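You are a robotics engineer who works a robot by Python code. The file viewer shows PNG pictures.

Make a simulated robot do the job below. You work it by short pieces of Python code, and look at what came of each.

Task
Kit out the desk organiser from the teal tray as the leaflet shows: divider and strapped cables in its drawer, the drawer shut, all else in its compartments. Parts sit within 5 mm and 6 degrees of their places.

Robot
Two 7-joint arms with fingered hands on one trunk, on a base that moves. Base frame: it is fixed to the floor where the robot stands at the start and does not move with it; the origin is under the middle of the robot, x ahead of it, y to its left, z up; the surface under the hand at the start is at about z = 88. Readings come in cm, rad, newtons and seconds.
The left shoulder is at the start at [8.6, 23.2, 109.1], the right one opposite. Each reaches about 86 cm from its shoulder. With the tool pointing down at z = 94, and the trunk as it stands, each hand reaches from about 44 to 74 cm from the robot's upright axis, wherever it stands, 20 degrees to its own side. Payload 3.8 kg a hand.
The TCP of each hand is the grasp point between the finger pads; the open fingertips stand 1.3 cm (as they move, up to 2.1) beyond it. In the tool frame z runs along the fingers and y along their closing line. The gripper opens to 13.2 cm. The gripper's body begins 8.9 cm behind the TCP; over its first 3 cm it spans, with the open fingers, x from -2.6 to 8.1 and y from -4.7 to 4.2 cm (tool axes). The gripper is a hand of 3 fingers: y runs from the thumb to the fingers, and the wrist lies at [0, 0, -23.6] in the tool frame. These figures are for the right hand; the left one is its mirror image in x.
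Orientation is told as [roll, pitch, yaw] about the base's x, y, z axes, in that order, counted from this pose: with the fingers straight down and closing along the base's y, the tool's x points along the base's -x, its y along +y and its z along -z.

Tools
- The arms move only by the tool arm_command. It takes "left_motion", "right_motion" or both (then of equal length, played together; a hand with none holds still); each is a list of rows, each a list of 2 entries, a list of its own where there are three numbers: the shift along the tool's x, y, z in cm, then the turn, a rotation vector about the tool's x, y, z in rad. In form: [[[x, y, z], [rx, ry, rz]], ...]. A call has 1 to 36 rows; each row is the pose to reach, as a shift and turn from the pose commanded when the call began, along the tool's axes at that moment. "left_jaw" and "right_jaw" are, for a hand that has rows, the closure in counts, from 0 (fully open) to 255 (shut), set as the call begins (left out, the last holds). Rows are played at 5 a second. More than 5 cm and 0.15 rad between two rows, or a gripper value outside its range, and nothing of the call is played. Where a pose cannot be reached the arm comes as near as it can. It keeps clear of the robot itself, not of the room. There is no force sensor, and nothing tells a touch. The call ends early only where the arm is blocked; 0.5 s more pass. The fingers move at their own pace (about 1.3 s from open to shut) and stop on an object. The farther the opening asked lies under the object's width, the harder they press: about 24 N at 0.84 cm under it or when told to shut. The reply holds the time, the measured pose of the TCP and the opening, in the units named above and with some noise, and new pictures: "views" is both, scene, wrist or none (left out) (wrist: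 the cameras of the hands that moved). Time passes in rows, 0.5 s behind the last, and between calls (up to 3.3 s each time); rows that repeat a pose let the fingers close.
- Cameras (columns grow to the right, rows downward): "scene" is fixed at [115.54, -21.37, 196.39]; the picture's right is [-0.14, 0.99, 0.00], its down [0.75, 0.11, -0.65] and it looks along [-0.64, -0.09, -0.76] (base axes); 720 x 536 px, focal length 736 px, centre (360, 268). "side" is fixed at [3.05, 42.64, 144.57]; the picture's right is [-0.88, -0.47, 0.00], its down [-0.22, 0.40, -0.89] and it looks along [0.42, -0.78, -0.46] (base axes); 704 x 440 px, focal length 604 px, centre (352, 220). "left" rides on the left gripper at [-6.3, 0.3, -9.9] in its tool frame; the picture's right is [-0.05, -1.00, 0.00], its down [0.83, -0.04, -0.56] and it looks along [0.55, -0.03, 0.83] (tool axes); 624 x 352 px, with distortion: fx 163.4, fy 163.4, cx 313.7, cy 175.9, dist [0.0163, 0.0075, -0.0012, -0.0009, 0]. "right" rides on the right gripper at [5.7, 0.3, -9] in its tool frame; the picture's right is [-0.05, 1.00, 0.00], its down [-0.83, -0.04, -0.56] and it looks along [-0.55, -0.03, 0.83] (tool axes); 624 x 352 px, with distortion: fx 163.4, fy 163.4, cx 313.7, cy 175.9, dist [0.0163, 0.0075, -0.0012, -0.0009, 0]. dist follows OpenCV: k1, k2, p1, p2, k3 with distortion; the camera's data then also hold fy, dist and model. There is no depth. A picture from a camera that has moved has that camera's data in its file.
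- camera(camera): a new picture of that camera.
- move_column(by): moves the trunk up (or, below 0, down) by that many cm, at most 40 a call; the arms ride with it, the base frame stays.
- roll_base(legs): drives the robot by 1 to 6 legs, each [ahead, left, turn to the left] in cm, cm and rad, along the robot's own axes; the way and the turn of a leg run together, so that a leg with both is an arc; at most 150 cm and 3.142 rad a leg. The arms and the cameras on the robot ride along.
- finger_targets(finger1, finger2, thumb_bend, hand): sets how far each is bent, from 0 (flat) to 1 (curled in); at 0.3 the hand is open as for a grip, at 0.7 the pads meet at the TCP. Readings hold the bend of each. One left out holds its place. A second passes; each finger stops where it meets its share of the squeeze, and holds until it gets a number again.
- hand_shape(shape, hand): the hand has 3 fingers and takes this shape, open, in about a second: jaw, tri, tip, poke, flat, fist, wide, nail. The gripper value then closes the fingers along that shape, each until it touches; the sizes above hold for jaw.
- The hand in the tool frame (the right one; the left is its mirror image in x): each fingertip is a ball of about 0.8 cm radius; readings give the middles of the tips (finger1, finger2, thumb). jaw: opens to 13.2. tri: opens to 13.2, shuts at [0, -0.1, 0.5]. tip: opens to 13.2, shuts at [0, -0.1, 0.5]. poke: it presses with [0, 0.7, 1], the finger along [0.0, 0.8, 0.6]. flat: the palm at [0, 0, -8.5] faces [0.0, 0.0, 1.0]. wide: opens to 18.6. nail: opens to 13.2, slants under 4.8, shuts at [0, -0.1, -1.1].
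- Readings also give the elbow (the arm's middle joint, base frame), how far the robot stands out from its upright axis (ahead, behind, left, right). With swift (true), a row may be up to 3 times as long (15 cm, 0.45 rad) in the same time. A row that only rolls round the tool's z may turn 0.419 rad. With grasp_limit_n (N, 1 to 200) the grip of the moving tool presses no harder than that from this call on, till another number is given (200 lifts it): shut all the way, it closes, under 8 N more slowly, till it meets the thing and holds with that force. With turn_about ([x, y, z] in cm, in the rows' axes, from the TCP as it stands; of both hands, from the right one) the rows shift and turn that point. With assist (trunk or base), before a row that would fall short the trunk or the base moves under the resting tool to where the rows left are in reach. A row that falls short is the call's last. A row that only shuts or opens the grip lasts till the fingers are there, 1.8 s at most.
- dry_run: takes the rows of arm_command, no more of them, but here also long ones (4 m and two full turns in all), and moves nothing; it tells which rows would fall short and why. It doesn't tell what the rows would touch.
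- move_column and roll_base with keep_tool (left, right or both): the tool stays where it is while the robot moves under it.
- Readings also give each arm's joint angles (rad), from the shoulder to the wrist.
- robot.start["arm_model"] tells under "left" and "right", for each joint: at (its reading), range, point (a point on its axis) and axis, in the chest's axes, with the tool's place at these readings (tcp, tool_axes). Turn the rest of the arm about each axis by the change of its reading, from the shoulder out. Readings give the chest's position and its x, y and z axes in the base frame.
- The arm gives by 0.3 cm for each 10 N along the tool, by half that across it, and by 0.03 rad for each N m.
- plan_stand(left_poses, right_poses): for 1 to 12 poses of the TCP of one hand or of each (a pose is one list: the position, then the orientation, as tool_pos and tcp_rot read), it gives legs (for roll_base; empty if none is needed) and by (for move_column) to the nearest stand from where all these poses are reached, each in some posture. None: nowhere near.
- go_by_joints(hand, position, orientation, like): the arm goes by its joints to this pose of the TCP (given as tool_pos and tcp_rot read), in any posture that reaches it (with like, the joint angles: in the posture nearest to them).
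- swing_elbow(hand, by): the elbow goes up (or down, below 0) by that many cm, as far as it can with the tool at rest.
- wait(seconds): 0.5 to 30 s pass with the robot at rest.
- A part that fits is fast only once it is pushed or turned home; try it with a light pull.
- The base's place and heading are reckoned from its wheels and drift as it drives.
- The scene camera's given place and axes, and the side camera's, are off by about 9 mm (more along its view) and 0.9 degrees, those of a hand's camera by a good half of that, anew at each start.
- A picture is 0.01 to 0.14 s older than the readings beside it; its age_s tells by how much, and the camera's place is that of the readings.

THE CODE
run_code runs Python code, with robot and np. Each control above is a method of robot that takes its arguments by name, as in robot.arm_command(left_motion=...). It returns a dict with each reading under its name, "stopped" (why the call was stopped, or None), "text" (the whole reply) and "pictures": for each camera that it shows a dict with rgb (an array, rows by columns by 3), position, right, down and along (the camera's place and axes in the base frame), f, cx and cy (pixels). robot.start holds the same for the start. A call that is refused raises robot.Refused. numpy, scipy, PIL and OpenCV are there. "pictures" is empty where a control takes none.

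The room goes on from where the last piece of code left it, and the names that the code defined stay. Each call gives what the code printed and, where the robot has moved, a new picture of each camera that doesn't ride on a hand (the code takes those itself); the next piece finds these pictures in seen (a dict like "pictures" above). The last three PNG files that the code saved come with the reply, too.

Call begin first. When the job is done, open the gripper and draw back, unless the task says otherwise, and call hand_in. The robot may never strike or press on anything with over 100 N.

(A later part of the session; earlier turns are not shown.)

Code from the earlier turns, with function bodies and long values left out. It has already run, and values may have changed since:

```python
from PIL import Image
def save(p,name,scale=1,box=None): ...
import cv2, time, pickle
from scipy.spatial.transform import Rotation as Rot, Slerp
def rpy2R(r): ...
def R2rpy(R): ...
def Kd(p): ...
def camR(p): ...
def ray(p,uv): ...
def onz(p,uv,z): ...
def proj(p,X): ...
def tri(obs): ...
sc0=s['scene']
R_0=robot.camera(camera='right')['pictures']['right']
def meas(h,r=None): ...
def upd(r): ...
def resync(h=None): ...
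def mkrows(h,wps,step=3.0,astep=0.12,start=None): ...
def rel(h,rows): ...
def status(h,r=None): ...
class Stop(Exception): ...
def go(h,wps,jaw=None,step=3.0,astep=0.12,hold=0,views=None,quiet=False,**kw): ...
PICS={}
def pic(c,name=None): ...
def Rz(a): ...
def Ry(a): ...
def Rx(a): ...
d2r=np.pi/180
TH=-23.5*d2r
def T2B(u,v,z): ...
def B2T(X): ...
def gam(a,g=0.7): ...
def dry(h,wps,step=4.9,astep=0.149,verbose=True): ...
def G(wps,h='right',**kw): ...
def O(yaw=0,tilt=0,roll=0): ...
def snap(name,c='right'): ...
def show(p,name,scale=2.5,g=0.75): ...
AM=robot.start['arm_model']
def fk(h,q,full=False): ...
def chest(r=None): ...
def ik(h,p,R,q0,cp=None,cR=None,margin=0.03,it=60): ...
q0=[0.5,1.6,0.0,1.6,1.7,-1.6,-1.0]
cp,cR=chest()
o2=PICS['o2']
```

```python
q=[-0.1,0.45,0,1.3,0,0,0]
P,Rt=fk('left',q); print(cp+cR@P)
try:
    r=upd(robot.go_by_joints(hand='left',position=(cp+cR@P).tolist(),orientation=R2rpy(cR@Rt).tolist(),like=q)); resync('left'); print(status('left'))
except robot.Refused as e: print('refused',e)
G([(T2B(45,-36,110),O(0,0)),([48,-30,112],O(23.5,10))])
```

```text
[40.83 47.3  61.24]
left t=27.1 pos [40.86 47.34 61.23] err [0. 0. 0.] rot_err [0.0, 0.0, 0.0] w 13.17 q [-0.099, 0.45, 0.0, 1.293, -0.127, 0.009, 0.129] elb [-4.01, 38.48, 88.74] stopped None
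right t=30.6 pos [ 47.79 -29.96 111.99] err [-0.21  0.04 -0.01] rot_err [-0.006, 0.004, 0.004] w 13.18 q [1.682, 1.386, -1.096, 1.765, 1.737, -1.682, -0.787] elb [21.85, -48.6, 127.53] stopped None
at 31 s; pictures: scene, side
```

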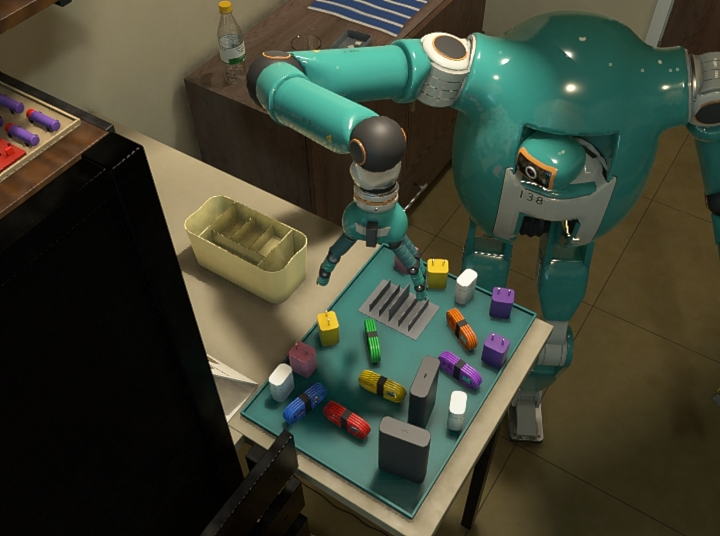

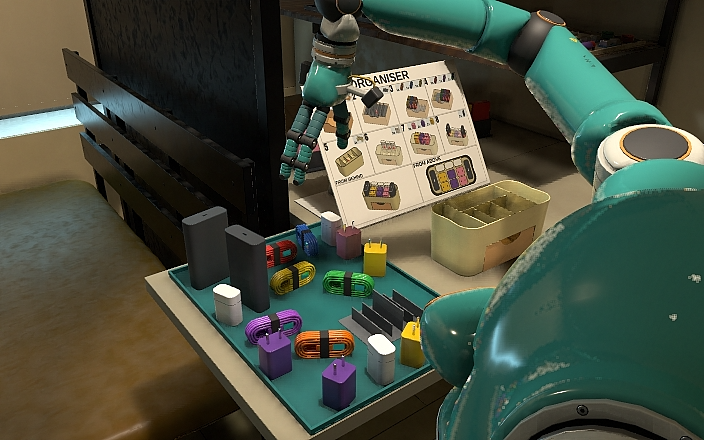

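```python
views=[('t1',(56,-5,108),O(0,-8)),('t2',(64,-8,107),O(0,0)),('t3',(58,-18,104),O(45,0)),('t4',(48,-14,104),O(90,0)),('t5',(46,-2,106),O(-50,0)),('t6',(43,-8,104),O(0,-10)),('t7',(50,-26,106),O(-60,0))]
for n,pp,R in views:
    if dry('right',[(T2B(*pp),R)]):
        go('right',[(T2B(*pp),R)]); snap(n)
def grid(names,fn,cols=2,scale=1.25,g=0.75):
    ims=[gam(PICS[n]['rgb'][::-1,::-1],g) for n in names if n in PICS]
    while len(ims)%cols: ims.append(np.zeros_like(ims[0]))
    save(np.vstack([np.hstack(ims[i:i+cols]) for i in range(0,len(ims),cols)]),fn,scale)
grid(['t1','t2','t3','t4'],'a.png'); grid(['t5','t6','t7'],'b.png')
```

```text
right t=32.0 pos [ 49.15 -26.9  108.1 ] err [-0.21  0.02  0.1 ] rot_err [-0.005, -0.001, 0.005] w 13.18 q [1.676, 1.15, -1.169, 1.429, 1.855, -1.82, -0.468] elb [27.61, -44.03, 125.69] stopped None
right t=33.6 pos [ 55.23 -32.81 106.9 ] err [-0.27  0.05 -0.1 ] rot_err [-0.001, 0.004, 0.0] w 13.18 q [1.658, 1.131, -1.185, 1.229, 1.688, -1.749, -0.684] elb [28.09, -44.1, 125.02] stopped None
right t=36.0 pos [ 45.76 -39.67 104.02] err [-0.25 -0.04  0.02] rot_err [-0.013, -0.001, 0.002] w 13.18 q [1.473, 1.503, -1.129, 1.662, 1.752, -1.648, -1.431] elb [18.23, -51.61, 125.02] stopped None
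right t=38.2 pos [ 38.2  -31.9  104.04] err [-0.24  0.08  0.04] rot_err [-0.004, -0.005, -0.001] w 13.18 q [1.443, 1.56, -1.068, 2.056, 1.806, -1.607, -1.878] elb [16.42, -52.49, 125.65] stopped None
right t=43.3 pos [ 41.22 -20.27 106.03] err [-0.17 -0.09  0.03] rot_err [-0.006, 0.0, -0.0] w 13.18 q [1.733, 1.237, -1.237, 1.96, 1.845, -1.627, 0.829] elb [25.39, -45.36, 127.27] stopped None
right t=45.7 pos [ 36.04 -24.58 104.01] err [-0.2  -0.1   0.01] rot_err [-0.006, 0.001, 0.007] w 13.18 q [1.553, 1.393, -1.147, 2.033, 1.965, -1.639, -0.154] elb [21.53, -49.38, 125.58] stopped None
right t=48.5 pos [ 35.15 -43.82 106.  ] err [-0.34 -0.04  0.  ] rot_err [-0.009, -0.001, 0.004] w 13.18 q [1.428, 1.868, -1.145, 1.965, 1.883, -1.573, 0.344] elb [7.25, -54.31, 128.49] stopped None
at 49 s; pictures: scene, side, a.png, b.png
```

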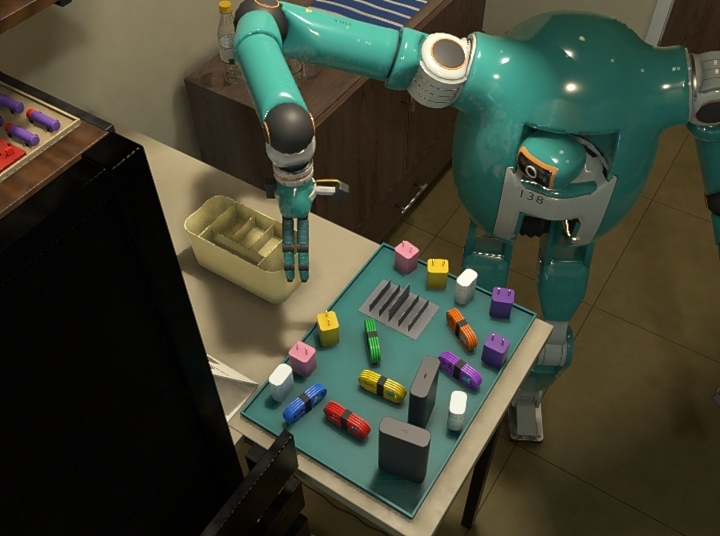

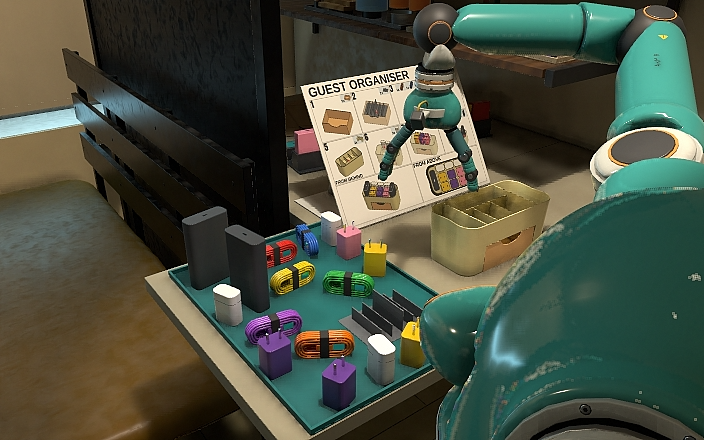

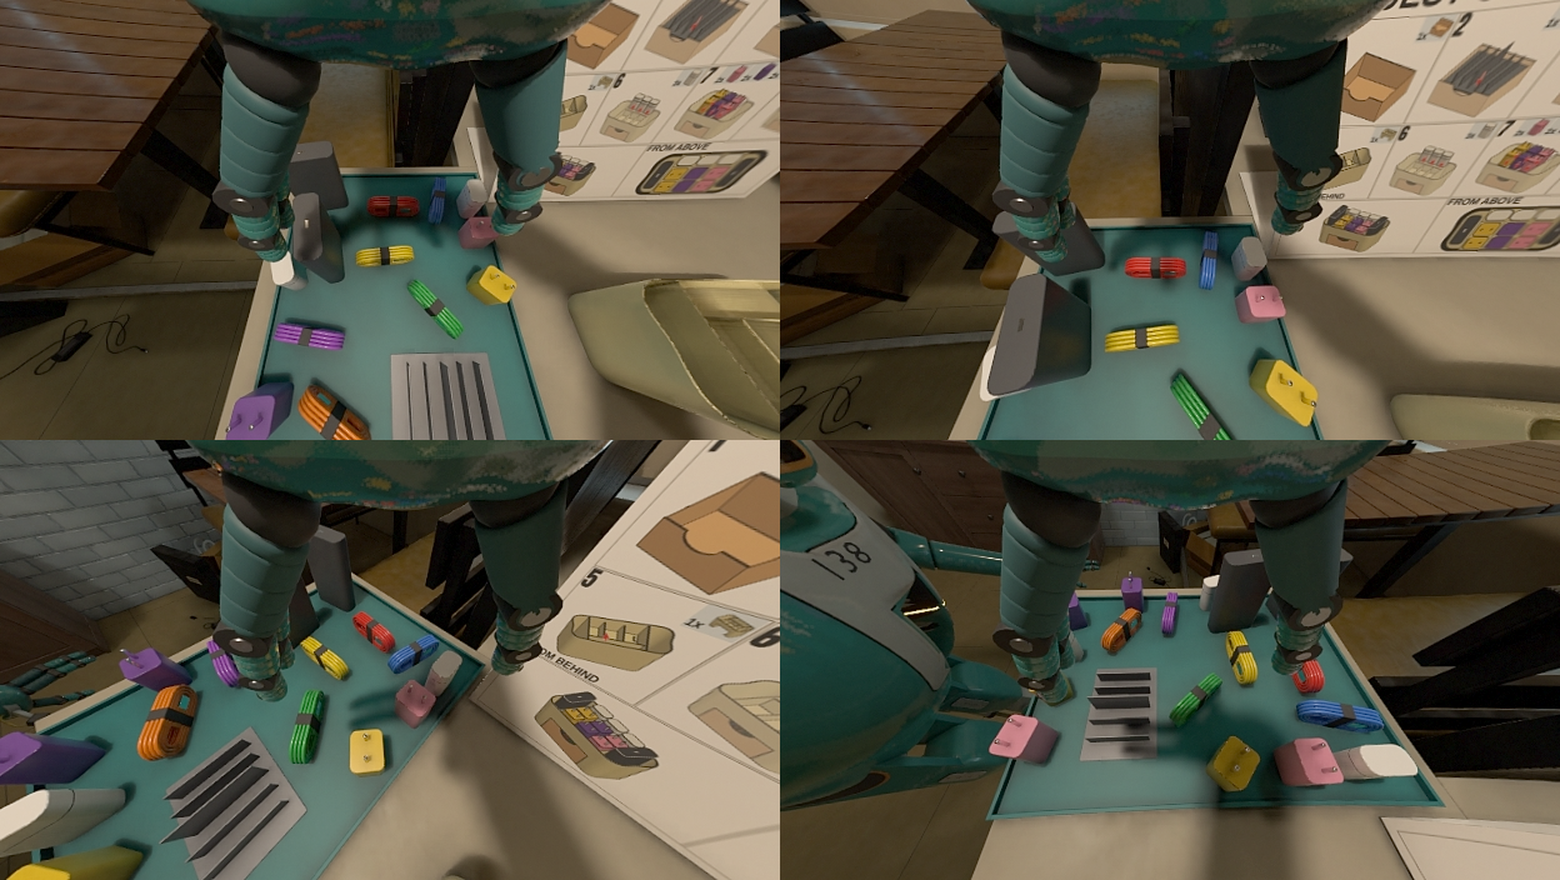

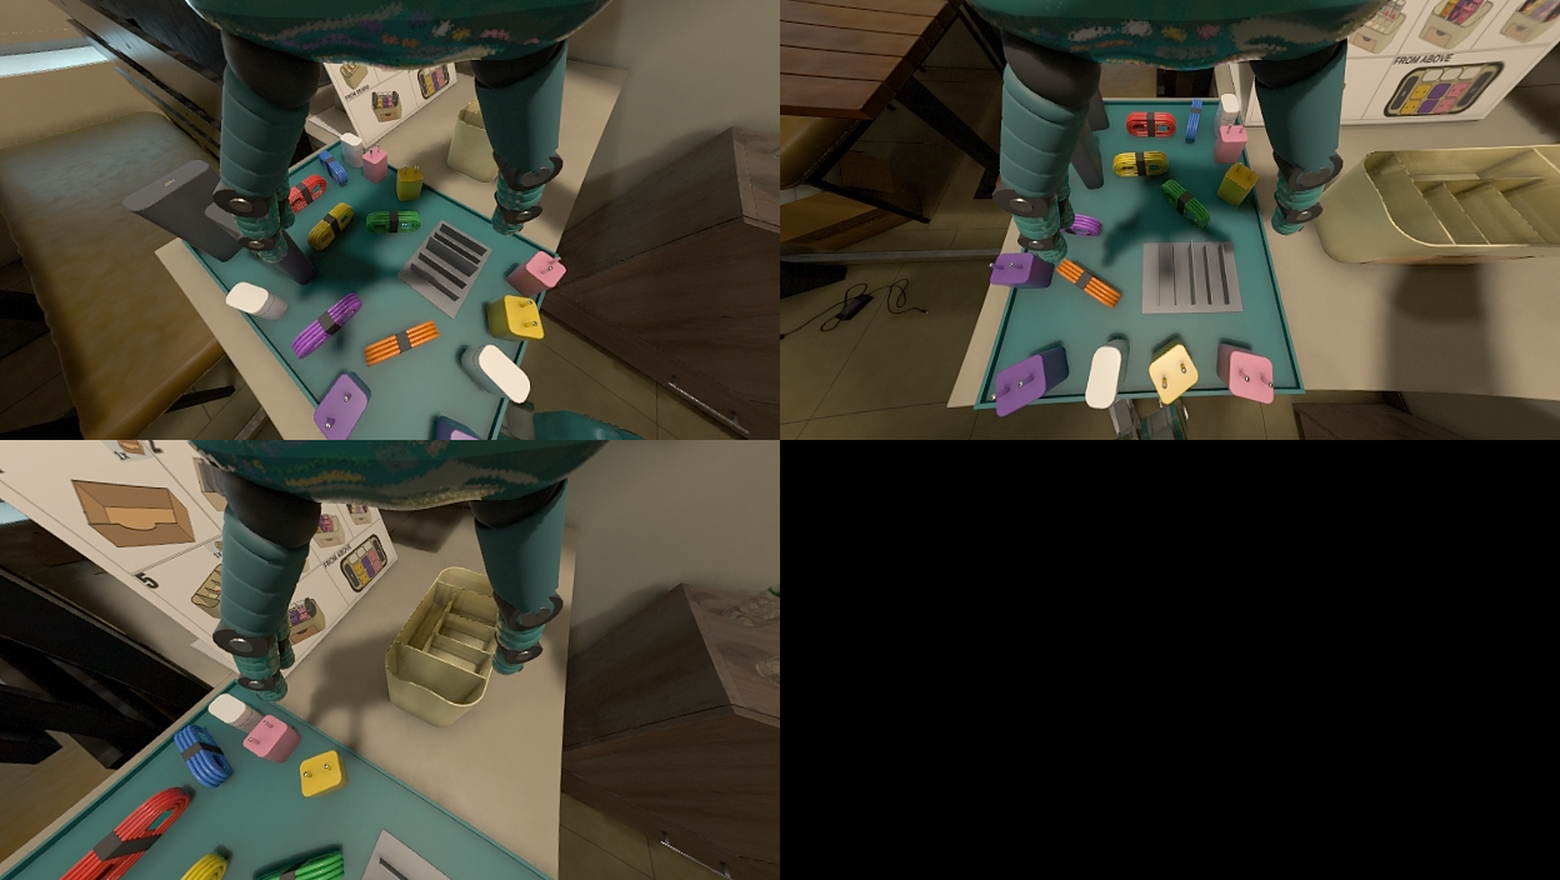

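```python
views=[('t8',(50,-36,105),O(-90,0)),('t9',(48,-39,105),O(-175,-5)),('t10',(44,-14,104),O(-175,-10)),('t11',(56,-8,106),O(-120,0)),('t12',(55,-36,106),O(-30,5)),('t13',(52,-39,104),O(0,-10)),('t14',(50,-36,105),O(70,-5))]
for n,pp,R in views:
    if dry('right',[(T2B(*pp),R)]):
        go('right',[(T2B(*pp),R)]); snap(n)
grid(['t8','t9','t10','t11'],'a.png'); grid(['t12','t13','t14'],'b.png')
```

```text
right t=50.5 pos [ 31.36 -52.92 105.1 ] err [-0.14  0.03  0.1 ] rot_err [-0.007, -0.0, 0.001] w 13.18 q [1.405, 2.072, -1.272, 1.868, 1.911, -1.496, 0.548] elb [1.5, -53.85, 129.95] stopped None
right t=53.9 pos [ 28.37 -55.04 105.1 ] err [-0.1  -0.13  0.1 ] rot_err [-0.01, -0.005, 0.003] w 13.18 q [1.307, 2.232, -1.274, 1.957, 1.929, -1.333, 1.939] elb [-3.43, -52.48, 132.01] stopped None
right t=56.6 pos [ 34.61 -30.25 103.92] err [-0.16  0.13 -0.08] rot_err [-0.007, -0.0, -0.002] w 13.18 q [1.421, 1.649, -1.031, 2.344, 1.693, -1.52, 2.951] elb [13.47, -53.1, 127.26] stopped None
right t=59.3 pos [ 47.93 -29.66 105.96] err [-0.24  0.01 -0.04] rot_err [-0.006, -0.005, 0.007] w 13.18 q [1.504, 1.248, -1.047, 1.635, 1.703, -1.747, 1.672] elb [24.51, -47.12, 123.73] stopped None
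right t=63.0 pos [ 35.92 -55.09 106.15] err [-0.16 -0.14  0.15] rot_err [-0.008, -0.0, 0.007] w 13.18 q [1.147, 1.93, -1.005, 1.721, 1.817, -1.506, -0.503] elb [4.63, -54.54, 129.72] stopped None
right t=64.8 pos [ 32.01 -56.66 104.12] err [-0.13 -0.16  0.12] rot_err [-0.005, 0.001, 0.003] w 13.18 q [1.094, 1.883, -1.038, 1.541, 1.939, -1.67, -1.183] elb [6.26, -54.62, 128.46] stopped None
right t=68.0 pos [ 31.36 -52.98 105.01] err [-0.14 -0.03  0.01] rot_err [-0.009, 0.003, 0.005] w 13.18 q [1.077, 1.995, -0.977, 1.848, 1.868, -1.548, -2.194] elb [3.21, -54.37, 130.4] stopped None
at 68 s; pictures: scene, side, a.png, b.png
```

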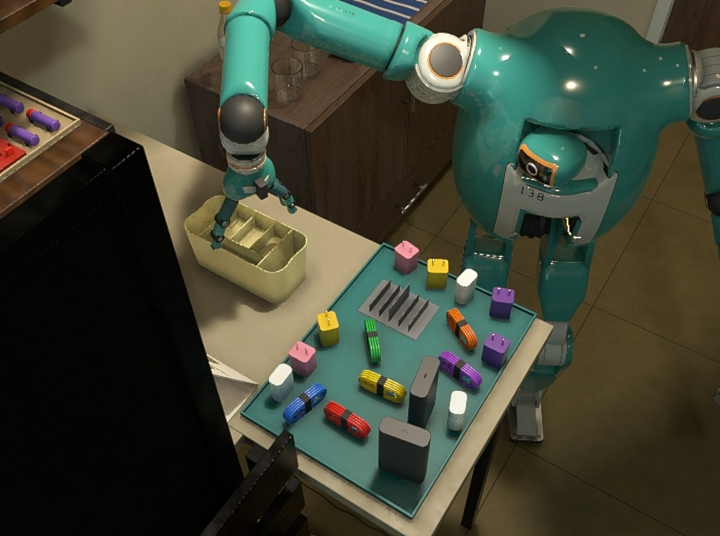

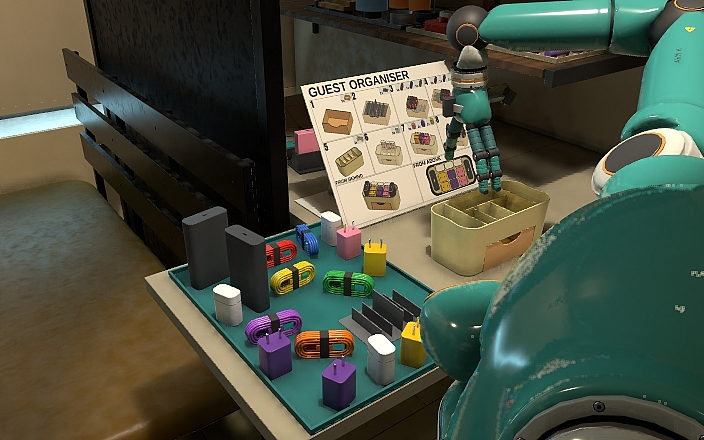

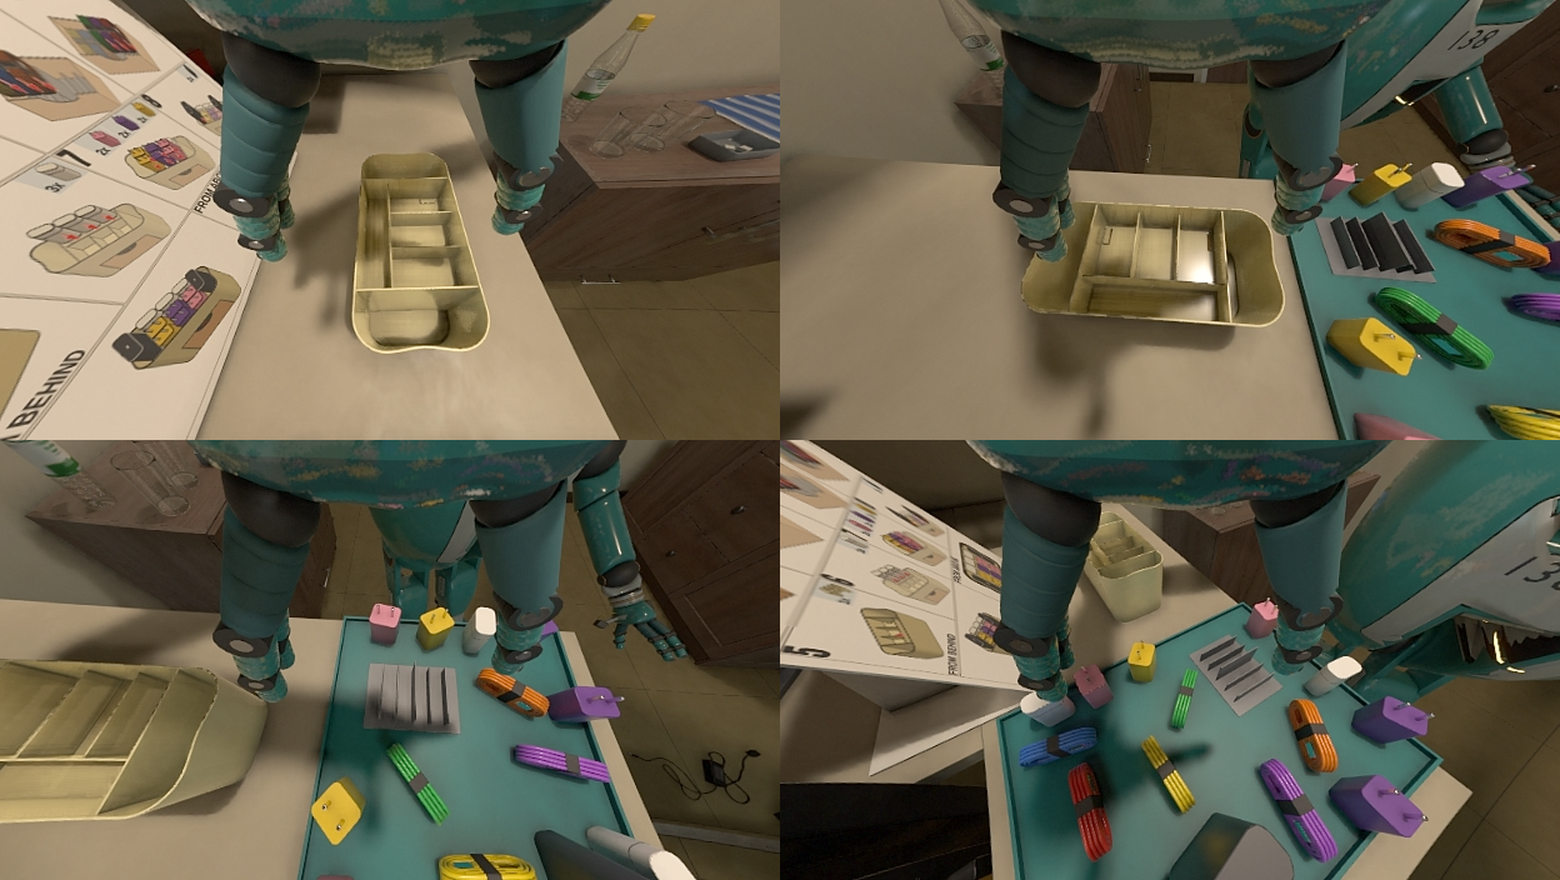

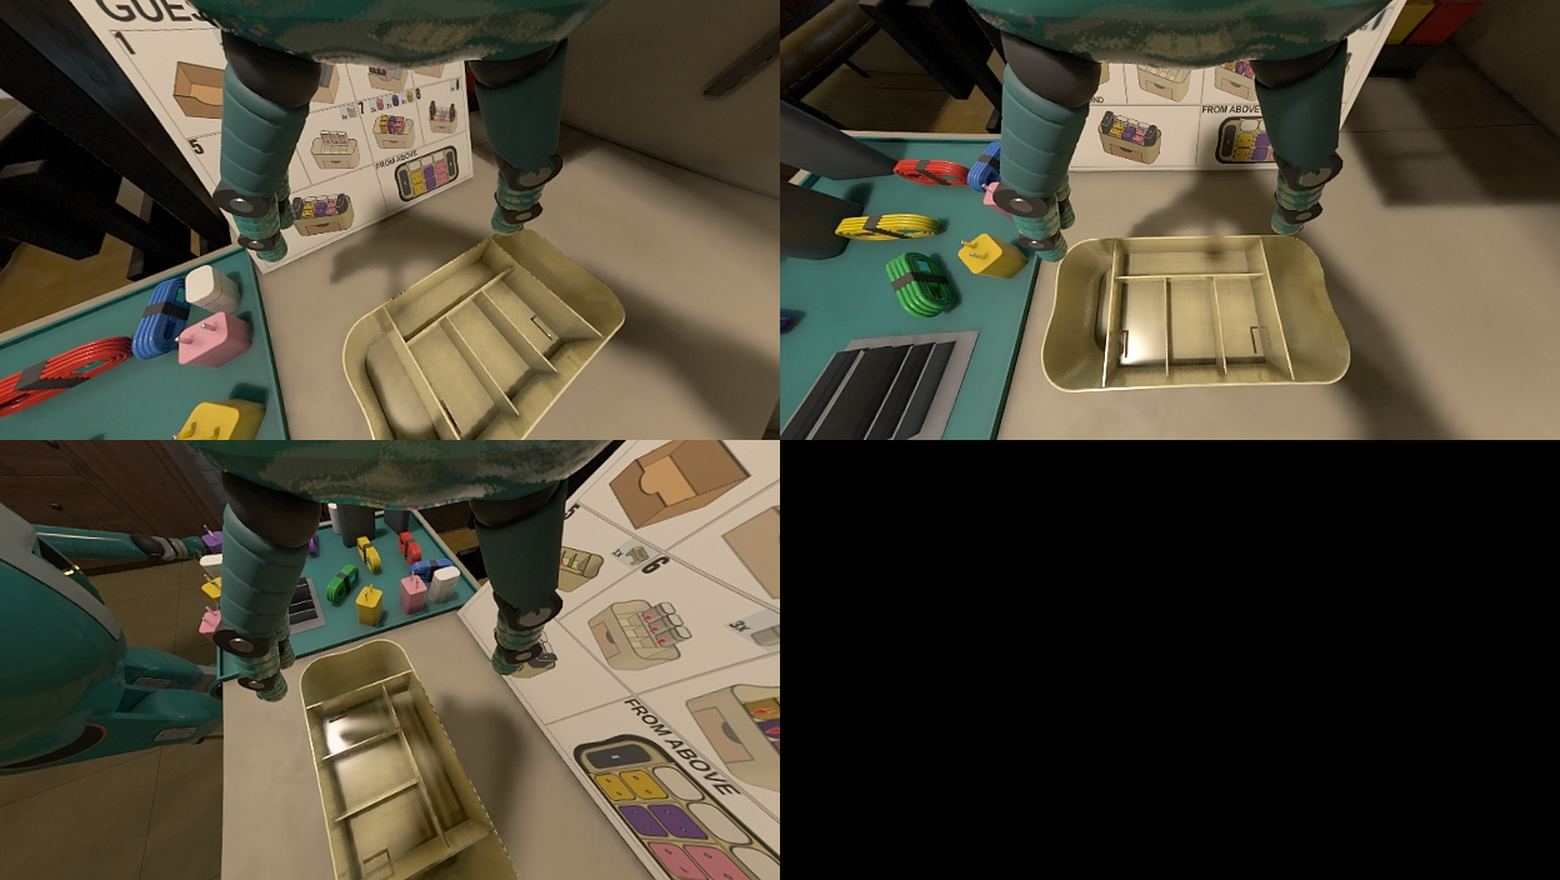

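```python
from scipy.optimize import least_squares
from scipy import ndimage as ndi
PICS['R_0']=R_0
# hand mask (in 180deg-rotated 2.5x picture coordinates)
def polymask(polys):
    m=np.zeros((880,1560),np.uint8)
    for pl in polys: cv2.fillPoly(m,[np.array(pl,np.int32)],255)
    return cv2.resize(m,(624,352))[::-1,::-1]>0
HM=polymask([[(355,0),(430,70),(435,360),(415,400),(465,460),(470,505),(520,530),(575,530),(600,440),(595,330),(630,210),(655,140),(800,150),(930,135),(945,200),(980,330),(975,470),(1040,480),(1095,430),(1135,330),(1145,80),(1240,0)]])
def newp(p,he,dp=None):
    R=camR(p).T; o=np.array(p['position'],float)
    o2=o+R@he[:3]; R2=R@Rot.from_rotvec(he[3:6]).as_matrix()
    if dp is not None:
        o2=o2+dp[:3]; R2=Rot.from_rotvec(dp[3:]).as_matrix()@R2
    q=dict(p); q.update(position=o2,right=R2[:,0],down=R2[:,1],along=R2[:,2]); return q
def plane(pl):
    u0,yaw,tilt=pl
    o=T2B(u0,-24,88); Rm=Rz(TH+yaw)
    return o,Rm@np.array([0,-1,0.]),Rm@np.array([np.sin(tilt),0,np.cos(tilt)])
SC=20
def rect(p,pl,col=False):
    o,ex,ey=plane(pl)
    xs=np.arange(0,41*SC)/SC; ys=30-np.arange(0,30*SC)/SC
    Xg,Yg=np.meshgrid(xs,ys); P=o+Xg[...,None]*ex+Yg[...,None]*ey
    uv,zc=fproj(p,P.reshape(-1,3)); uv=uv.reshape(Xg.shape+(2,)).astype(np.float32)
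    img=p['rgb'] if col else cv2.cvtColor(p['rgb'],cv2.COLOR_RGB2GRAY)
    im=cv2.remap(img,uv[...,0],uv[...,1],cv2.INTER_CUBIC)
    ok=cv2.remap((~HM if p['rgb'].shape[1]==624 else np.ones(p['rgb'].shape[:2])).astype(np.uint8),uv[...,0],uv[...,1],cv2.INTER_NEAREST)>0
    ok&=(zc.reshape(Xg.shape)>1)
    return im,ok,uv
def fproj(p,X):
    c=(X-np.array(p['position']))@camR(p).T
    z=c[:,2]; zz=np.where(z>0.1,z,0.1); x=c[:,0]/zz;y=c[:,1]/zz
    K,d=Kd(p); r2=x*x+y*y; f=1+d[0]*r2+d[1]*r2*r2
    xd=x*f+2*d[2]*x*y+d[3]*(r2+2*x*x); yd=y*f+d[2]*(r2+2*y*y)+2*d[3]*x*y
    return np.c_[K[0,0]*xd+K[0,2],K[1,1]*yd+K[1,2]],z
pl=np.array([68.7,-1*d2r,30.3*d2r]); he=np.zeros(6)
LV=['lf2','lf3','lf4','lf5','t12','t2','t3','t8','t14','t11','t7','t1','lf1','R_0','t13','o1','o2','t6']
ims=[cv2.resize(rect(newp(PICS[n],he),pl,True)[0],None,fx=0.4,fy=0.4,interpolation=cv2.INTER_AREA) for n in LV[:16]]
save(np.vstack([np.hstack(ims[i:i+4]) for i in range(0,16,4)]),'a.png')
```

```text
at 68 s; pictures: a.png
```

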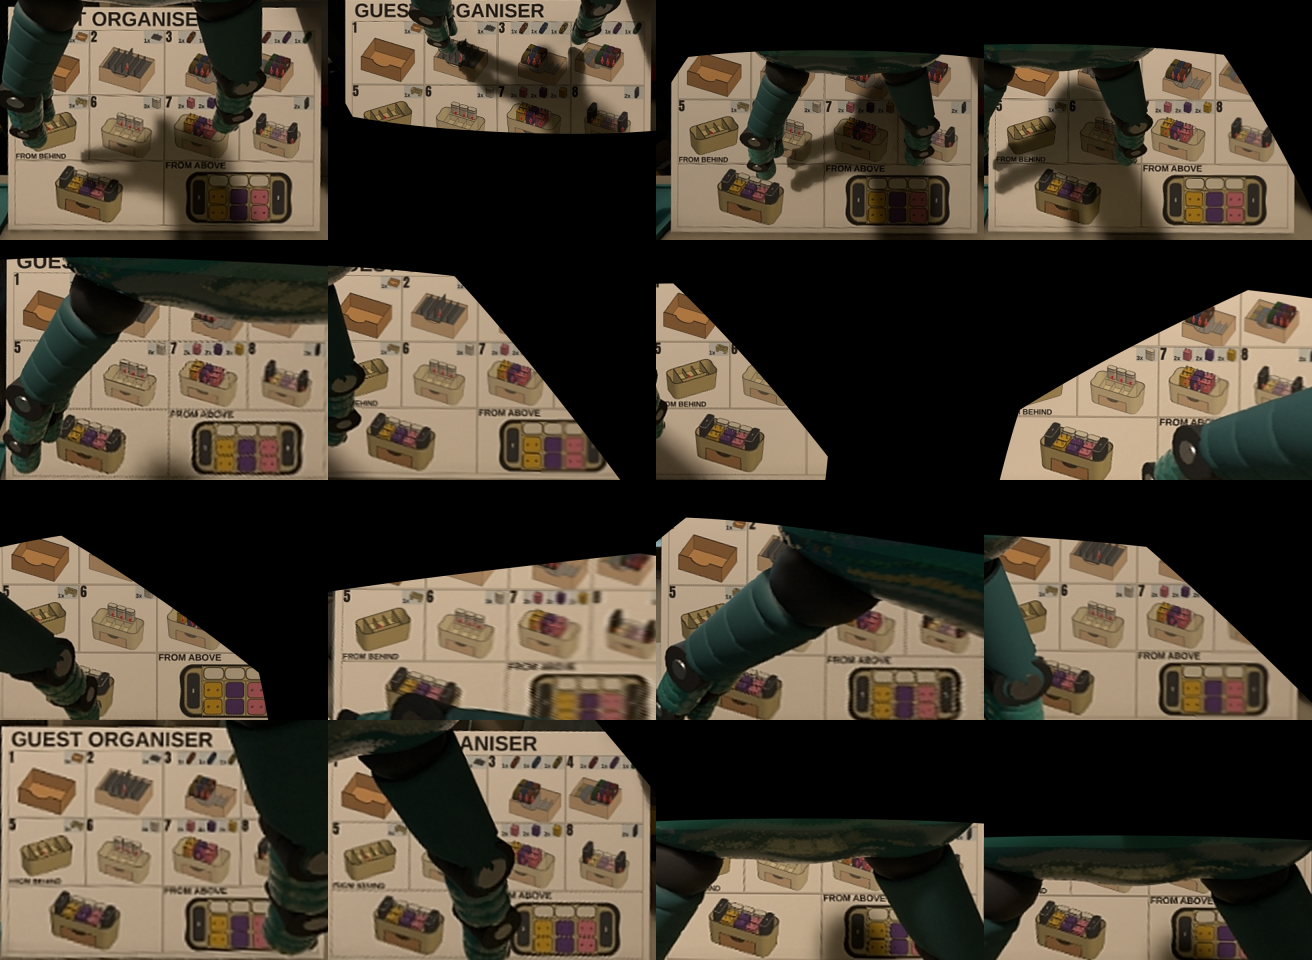

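```python
def prep(im):
    l=np.log(im.astype(np.float32)+8)
    return cv2.GaussianBlur(l,(0,0),2)-cv2.GaussianBlur(l,(0,0),10)
def match_all(he,pl,dps,srch):
    RR={n:rect(newp(PICS[n],he,dps.get(n)),pl) for n in LV}
    PP={n:prep(RR[n][0]) for n in LV}
    OK={n:cv2.erode(RR[n][1].astype(np.uint8),np.ones((21,21)))>0 for n in LV}
    h=30; tracks=[]
    for y in range(60,570,36):
        for x in range(50,790,36):
            vis=[n for n in LV if OK[n][y-h:y+h+1,x-h:x+h+1].all()]
            if len(vis)<3: continue
            ref=vis[0]; T=PP[ref][y-h:y+h+1,x-h:x+h+1]
            gy,gx=np.gradient(T); ev=np.linalg.eigvalsh([[np.mean(gx*gx),np.mean(gx*gy)],[np.mean(gx*gy),np.mean(gy*gy)]])
            if ev[0]<3e-4: continue
            tr=[(ref,RR[ref][2][y,x].astype(float))]
            for n in vis[1:]:
                Pn=cv2.copyMakeBorder(PP[n],srch,srch,srch,srch,cv2.BORDER_CONSTANT,value=0)
                S=Pn[y-h:y+h+1+2*srch,x-h:x+h+1+2*srch]
                C=cv2.matchTemplate(S,T,cv2.TM_CCOEFF_NORMED)
                j,i=np.unravel_index(C.argmax(),C.shape)
                if C[j,i]<0.8 or min(i,j)==0 or max(i,j)==2*srch: continue
                di=0.5*(C[j,i-1]-C[j,i+1])/(C[j,i-1]-2*C[j,i]+C[j,i+1]); dj=0.5*(C[j-1,i]-C[j+1,i])/(C[j-1,i]-2*C[j,i]+C[j+1,i])
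                xx,yy=x+i-srch+di,y+j-srch+dj
                uv=[ndi.map_coordinates(RR[n][2][...,k],[[yy],[xx]],order=1)[0] for k in range(2)]
                tr.append((n,np.array(uv,float)))
            if len(tr)>=3: tracks.append(((x/SC,30-y/SC),tr))
    return tracks
from scipy.sparse import lil_matrix
def BA(tracks,he,pl,sp=0.05,sr=0.002):
    nv=len(LV); nt=len(tracks)
    byv={n:([],[]) for n in LV}
    for k,(xy,tr) in enumerate(tracks):
        for n,uv in tr: byv[n][0].append(k); byv[n][1].append(uv)
    def res(x):
        he=x[:6];pl=x[6:9];dp=x[9:9+6*nv].reshape(nv,6);xy=x[9+6*nv:].reshape(nt,2)
        o,ex,ey=plane(pl); X=o+xy[:,:1]*ex+xy[:,1:]*ey; out=[]
        for i,n in enumerate(LV):
            if byv[n][0]: out.append((fproj(newp(PICS[n],he,dp[i]),X[byv[n][0]])[0]-np.array(byv[n][1])).ravel()/0.3)
        out.append((dp/np.array([sp]*3+[sr]*3)).ravel()); out.append(he/np.array([.5]*3+[.01]*3))
        return np.concatenate(out)
    x0=np.r_[he,pl,np.zeros(6*nv),np.array([t[0] for t in tracks]).ravel()]
    r=least_squares(res,x0,loss='soft_l1',x_scale='jac',max_nfev=25)
    x=r.x; cov=np.linalg.pinv(r.jac.T@r.jac)
    print('he',np.round(x[:6],4).tolist(),'sd',np.round(np.sqrt(np.diag(cov))[:6],4).tolist(),'pl',x[6],x[7:9]/d2r,'rms px',0.3*np.sqrt(np.mean(r.fun[:-6*nv-6]**2)),'nt',nt)
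    return x[:6],x[6:9],{n:x[9+6*i:15+6*i] for i,n in enumerate(LV)}
t0=time.time()
tracks=match_all(he,pl,{},30); he,pl,dps=BA(tracks,he,pl)
tracks=match_all(he,pl,dps,8); he,pl,dps=BA(tracks,he,pl)
for n in LV: print(n,sum(any(a==n for a,_ in t[1]) for t in tracks),dps[n][:3],dps[n][3:]*1000)
print(time.time()-t0)
```

```text
he [0.018, 0.0011, -0.1194, -0.0007, 0.0, -0.0008] sd [0.2415, 0.2581, 0.328, 0.0063, 0.0059, 0.0056] pl 68.7001618770614 [-1.04 30.61] rms px 0.2765411020884547 nt 113
he [0.0292, -0.0076, -0.2334, -0.0009, 0.0008, -0.0013] sd [0.1451, 0.2137, 0.2827, 0.0051, 0.0048, 0.0045] pl 68.73560681769398 [-1.04 30.91] rms px 1.0936912385164732 nt 161
lf2 107 [-0.02  0.02 -0.06] [0.99 1.63 0.41]
lf3 66 [-0.24  0.43 -0.8 ] [14.62 18.24  9.19]
lf4 79 [0.07 0.19 0.25] [ 4.22 -5.89  6.23]
lf5 97 [-0.09 -0.21  0.27] [-9.33  2.95 -3.69]
t12 95 [ 0.39 -0.07  0.07] [ -4.28 -10.06  13.86]
t2 0 [ 0. -0.  0.] [-0.  0.  0.]
t3 0 [-0.  0.  0.] [-0.  0. -0.]
t8 27 [ 1.12 -0.03  0.16] [ -3.92 -22.25  12.82]
t14 22 [ 0.1  -0.38  0.3 ] [-32.67  -7.19  -8.04]
t11 1 [ 0.01 -0.01  0.06] [-11.12   0.19   2.08]
t7 5 [0.29 0.02 0.27] [ -8.27 -11.21   8.77]
t1 64 [ 0.04  0.02 -0.  ] [-23.49  -3.99  -2.63]
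lf1 117 [ 0.15 -0.21  0.02] [-3.58 -2.2  -0.92]
R_0 93 [ 0.18 -0.1   0.04] [-13.49  -8.43  -1.98]
t13 0 [ 0. -0.  0.] [-0. -0.  0.]
o1 0 [-0. -0. -0.] [-0.  0.  0.]
o2 0 [-0. -0.  0.] [-0.  0. -0.]
t6 0 [-0. -0.  0.] [0. 0. 0.]
91.26805353164673
at 68 s; pictures: none, as the robot has not moved
```

```python
def BA(tracks,he,pl,sp=0.05,sr=0.002,its=12):
    nv=len(LV); nt=len(tracks)
    byv={n:([],[]) for n in LV}
    for k,(xy,tr) in enumerate(tracks):
        for n,uv in tr: byv[n][0].append(k); byv[n][1].append(uv)
    x=np.r_[he,pl,np.zeros(6*nv),np.array([t[0] for t in tracks]).ravel()]
    def f(n,he,pl,dp,xy):
        o,ex,ey=plane(pl); X=o+xy[:,:1]*ex+xy[:,1:]*ey
        return (fproj(newp(PICS[n],he,dp),X)[0]-np.array(byv[n][1])).ravel()
    N=len(x); pri=np.r_[[1/.5]*3,[1/.01]*3,[0]*3,np.tile([1/sp]*3+[1/sr]*3,nv),np.zeros(2*nt)]
    for it in range(its):
        H=np.diag(pri**2+1e-6); g=pri**2*x; es=[]
        for i,n in enumerate(LV):
            ks=np.array(byv[n][0],int)
            if not len(ks): continue
            xy=x[9+6*nv:].reshape(nt,2)[ks]; a=np.r_[x[:9],x[9+6*i:15+6*i]]
            F=lambda a,xy: f(n,a[:6],a[6:9],a[9:],xy)
            r0=F(a,xy); J=np.zeros((len(r0),N)); idx=list(range(9))+list(range(9+6*i,15+6*i))
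            for j,ix in enumerate(idx):
                b=a.copy(); b[j]+=1e-5; J[:,ix]=(F(b,xy)-r0)/1e-5
            for c in range(2):
                y=xy.copy(); y[:,c]+=1e-5; d=(F(a,y)-r0)/1e-5
                J[np.arange(len(r0)),9+6*nv+2*np.repeat(ks,2)+c]=d
            sc=max(0.4,6*0.5**it); w=1/(1+(r0/sc)**2)/0.3**2
            H+=J.T@(J*w[:,None]); g+=J.T@(w*r0); es.append(r0)
        x=x-np.linalg.solve(H,g)
    es=np.concatenate(es); cov=np.linalg.inv(H)
    print('he',np.round(x[:6],4).tolist(),'sd',np.round(np.sqrt(np.diag(cov))[:6],4).tolist(),'pl',x[6],x[7:9]/d2r,'med px',np.median(abs(es)),'nt',nt)
    return x[:6],x[6:9],{n:x[9+6*i:15+6*i] for i,n in enumerate(LV)}
t0=time.time()
he=np.zeros(6); pl=np.array([68.7,-1*d2r,30.3*d2r])
tracks=match_all(he,pl,{},70); he,pl,dps=BA(tracks,he,pl)
tracks=match_all(he,pl,dps,12); he,pl,dps=BA(tracks,he,pl)
tracks=match_all(he,pl,dps,6); he,pl,dps=BA(tracks,he,pl)
for n in LV: print(n,sum(any(a==n for a,_ in t[1]) for t in tracks),dps[n][:3],dps[n][3:]*1000)
print(time.time()-t0)
```

```text
he [0.4779, -0.0136, -2.3407, -0.0045, -0.004, 0.0004] sd [0.0267, 0.0539, 0.0676, 0.0008, 0.0009, 0.001] pl 68.04251149748755 [-1.4  30.02] med px 0.07188583658425785 nt 165
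he [0.4756, -0.0489, -2.308, -0.0046, -0.0036, 0.0002] sd [0.0246, 0.0503, 0.0643, 0.0008, 0.0008, 0.001] pl 68.06431366676755 [-1.35 30.  ] med px 0.03548175858598768 nt 179
he [0.4743, -0.0513, -2.3069, -0.0047, -0.0035, 0.0002] sd [0.0247, 0.0503, 0.0643, 0.0008, 0.0008, 0.001] pl 68.06410382167259 [-1.35 30.  ] med px 0.034095645900521276 nt 178
lf2 123 [ 0.03 -0.03  0.04] [ 0.69  0.82 -0.25]
lf3 70 [-0.    0.06 -0.06] [1.15 0.94 1.74]
lf4 82 [-0.01 -0.03 -0.01] [ 0.1  -1.3  -1.06]
lf5 113 [-0.02  0.    0.02] [-1.55 -0.54 -1.12]
t12 106 [ 0.05 -0.05 -0.12] [2.12 0.23 0.31]
t2 81 [-0.01 -0.06  0.09] [-0.86 -0.69  0.59]
t3 28 [-0.    0.01 -0.03] [0.4  1.14 0.83]
t8 51 [ 0.01  0.01 -0.02] [0.48 0.65 0.65]
t14 45 [0.01 0.05 0.  ] [-0.28  0.79  2.68]
t11 83 [ 0.03  0.01 -0.04] [ 0.32 -0.36  0.18]
t7 56 [-0.01 -0.01  0.03] [-0.83 -1.09 -0.43]
t1 84 [-0.02  0.01 -0.01] [-0.21  0.76 -1.29]
lf1 131 [-0.04 -0.    0.01] [-0.29  0.44 -1.26]
R_0 95 [0.01 0.03 0.03] [-1.4  -0.89  1.  ]
t13 33 [ 0.    0.01 -0.  ] [-0.12  0.04  1.16]
o1 26 [-0.01 -0.02  0.05] [-2.04 -1.24 -1.07]
o2 60 [-0.    0.    0.02] [ 0.07 -1.42 -0.58]
t6 56 [-0.01  0.01 -0.01] [ 0.6   0.56 -0.98]
25.102063179016113
at 68 s; pictures: none, as the robot has not moved
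```

```python
HE=he.copy(); PL=pl.copy(); DPS=dict(dps)
def C(n): 
    p=PICS[n] if isinstance(n,str) else n
    return newp(p,HE,DPS.get(n) if isinstance(n,str) else None)
from PIL import ImageDraw
def overlay(p,pts=(),lines=(),scale=3,box=None,g=0.75,rot=None,circ=()):
    rgb=gam(p['rgb'],g); H,W=rgb.shape[:2]
    if rot is None: rot=(W==624)
    if rot: rgb=rgb[::-1,::-1]
    box=box or (0,0,W,H)
    im=Image.fromarray(np.ascontiguousarray(rgb)).crop(box); im=im.resize((int(im.width*scale),int(im.height*scale)),Image.BICUBIC)
    d=ImageDraw.Draw(im)
    def tf(X):
        uv=fproj(p,np.array(X,float).reshape(-1,3))[0]
        if rot: uv=np.array([W-1,H-1])-uv
        return (uv+0.5-np.array(box[:2]))*scale
    for X in pts:
        x,y=tf(X)[0]; d.ellipse([x-2,y-2,x+2,y+2],fill=(255,0,0))
    for L in lines:
        col=(255,0,255)
        if isinstance(L,tuple): L,col=L
        L=np.array(L,float); LL=np.vstack([np.linspace(L[i],L[i+1],6) for i in range(len(L)-1)])
        d.line([tuple(a) for a in tf(LL)],fill=col,width=1)
    for X,r in circ:
        v=np.array(X)-p['position']; v/=np.linalg.norm(v); a=np.cross(v,[0.1,0.2,1]);a/=np.linalg.norm(a);b=np.cross(v,a)
        d.line([tuple(q) for q in tf([np.array(X)+r*(a*np.cos(t)+b*np.sin(t)) for t in np.linspace(0,6.284,30)])],fill=(255,255,0),width=1)
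    return im
def tips(st,h='right'):
    p,R=meas(h,st); return [p+R@np.array(t) for t in st[h+'_fingertips']]
p=C('t13'); a=overlay(p,circ=[(t,0.8) for t in tips(p['st'])],scale=4,box=(160,110,480,240))
p=PICS['t13']; b=overlay(p,circ=[(t,0.8) for t in tips(p['st'])],scale=4,box=(160,110,480,240))
save(np.vstack([np.array(a),np.array(b)]),'a.png')
SC=50
acc=0;ws=0
for n in ['lf5','t14']:
    im,ok,uv=rect(C(n),PL,True); 
    ims.append(im)
    save(gam(im[900:1500,1000:2000]),n+'.png',1.4)
SC=20
```

```text
at 68 s; pictures: a.png, lf5.png, t14.png
```

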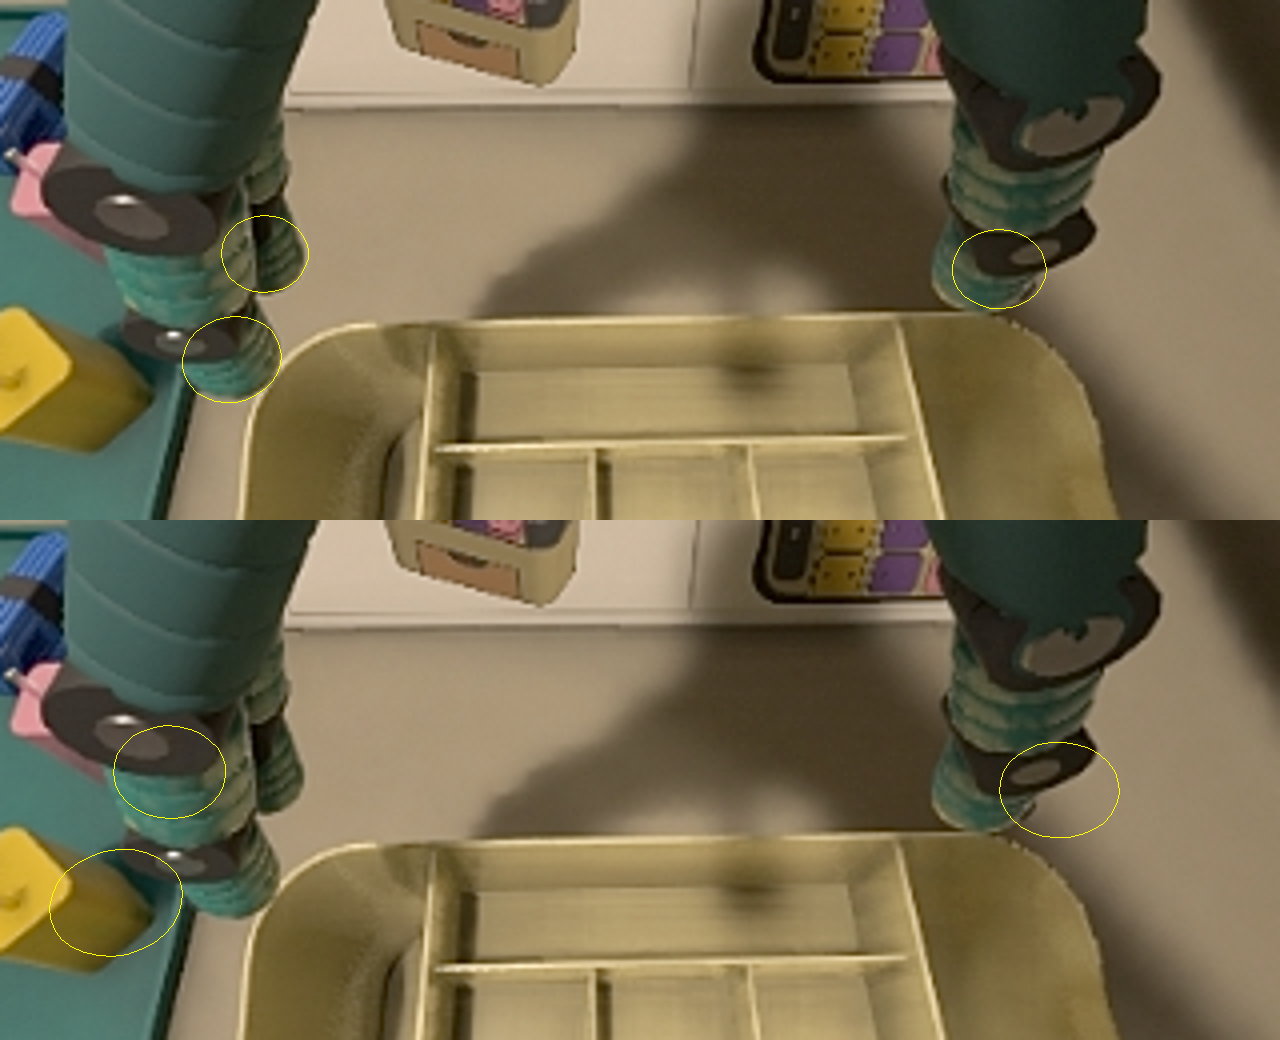

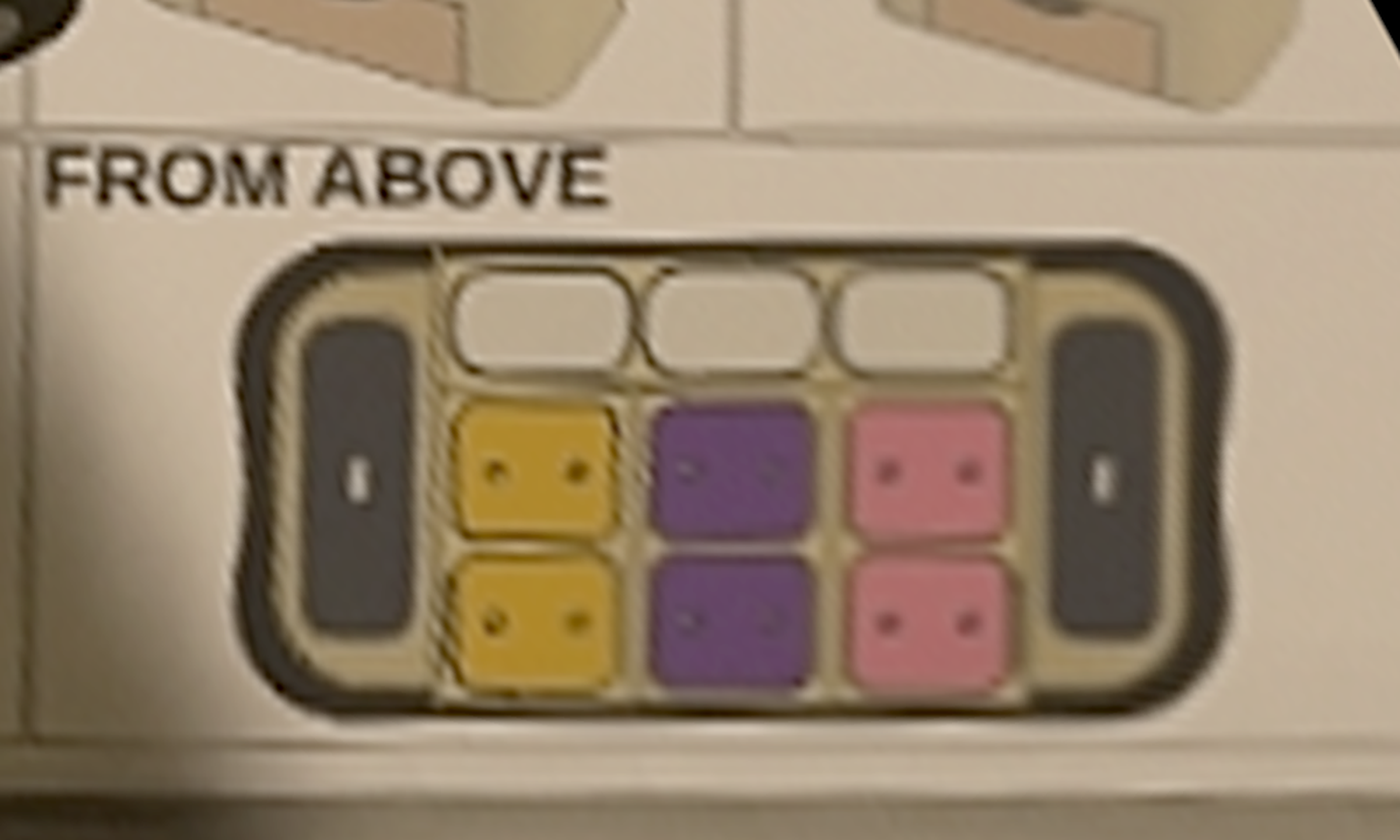

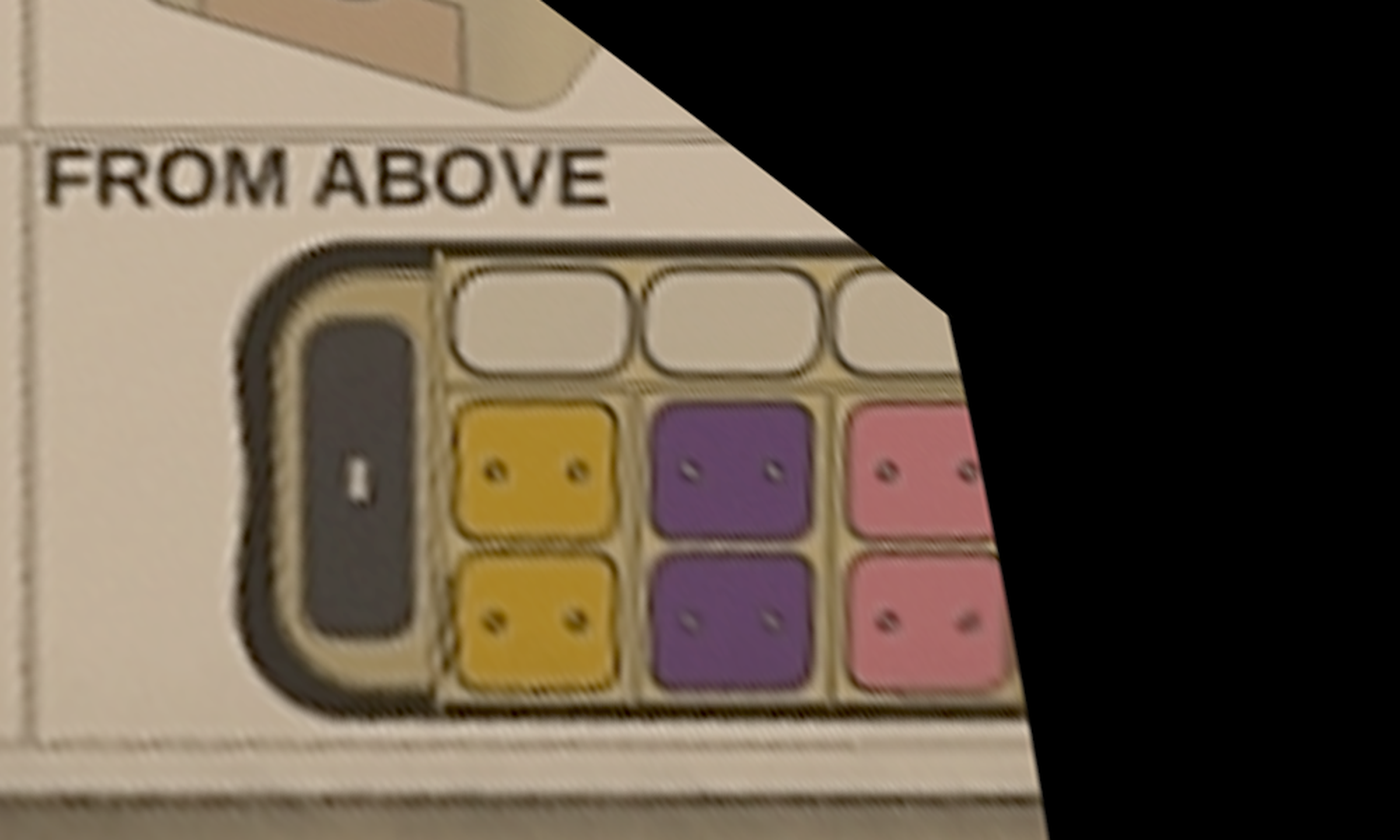

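```python
def ortho(p,z,u0,u1,v0,v1,sc=40,gridl=True,g=0.75,F=None):
    # picture up = +u, picture right = -v ; F maps local (u,v,z) to base
    us=u1-(np.arange(int((u1-u0)*sc))+.5)/sc; vs=v1-(np.arange(int((v1-v0)*sc))+.5)/sc
    V,U=np.meshgrid(vs,us); P=np.c_[U.ravel(),V.ravel(),np.full(U.size,z)]
    P=P@Rz(TH).T if F is None else F(P)
    uv,zc=fproj(p,P); uv=uv.reshape(U.shape+(2,)).astype(np.float32)
    im=gam(cv2.remap(p['rgb'],uv[...,0],uv[...,1],cv2.INTER_CUBIC),g).copy()
    if gridl:
        for u in range(int(np.ceil(u0)),int(u1)+1):
            for v in range(int(np.ceil(v0)),int(np.floor(v1))+1):
                x,y=int((v1-v)*sc),int((u1-u)*sc)
                cv2.circle(im,(x,y),2 if (u%5==0 and v%5==0) else 1,(255,0,0) if (u%5==0 or v%5==0) else (0,0,255),-1)
        for u in range(int(np.ceil(u0)),int(u1)+1): cv2.putText(im,str(u),(0,int((u1-u)*sc)+4),0,0.35,(255,255,255),1)
        for v in range(int(np.ceil(v0)),int(np.floor(v1))+1): cv2.putText(im,str(v),(int((v1-v)*sc)-10,10),0,0.35,(255,255,255),1)
    return im
def tile(ims,fn,cols=2,scale=1):
    ims=[np.array(i) for i in ims]
    H=max(i.shape[0] for i in ims);W=max(i.shape[1] for i in ims)
    ims=[np.pad(i,((0,H-i.shape[0]+2),(0,W-i.shape[1]+2),(0,0))) for i in ims]
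    while len(ims)%cols: ims.append(np.zeros_like(ims[0]))
    save(np.vstack([np.hstack(ims[i:i+cols]) for i in range(0,len(ims),cols)]),fn,scale)
tile([ortho(C(n),98,39,53,-52,-26,30) for n in ['t13','o2','t9','t8','t14','o1']],'a.png')
```

```text
at 68 s; pictures: a.png
```

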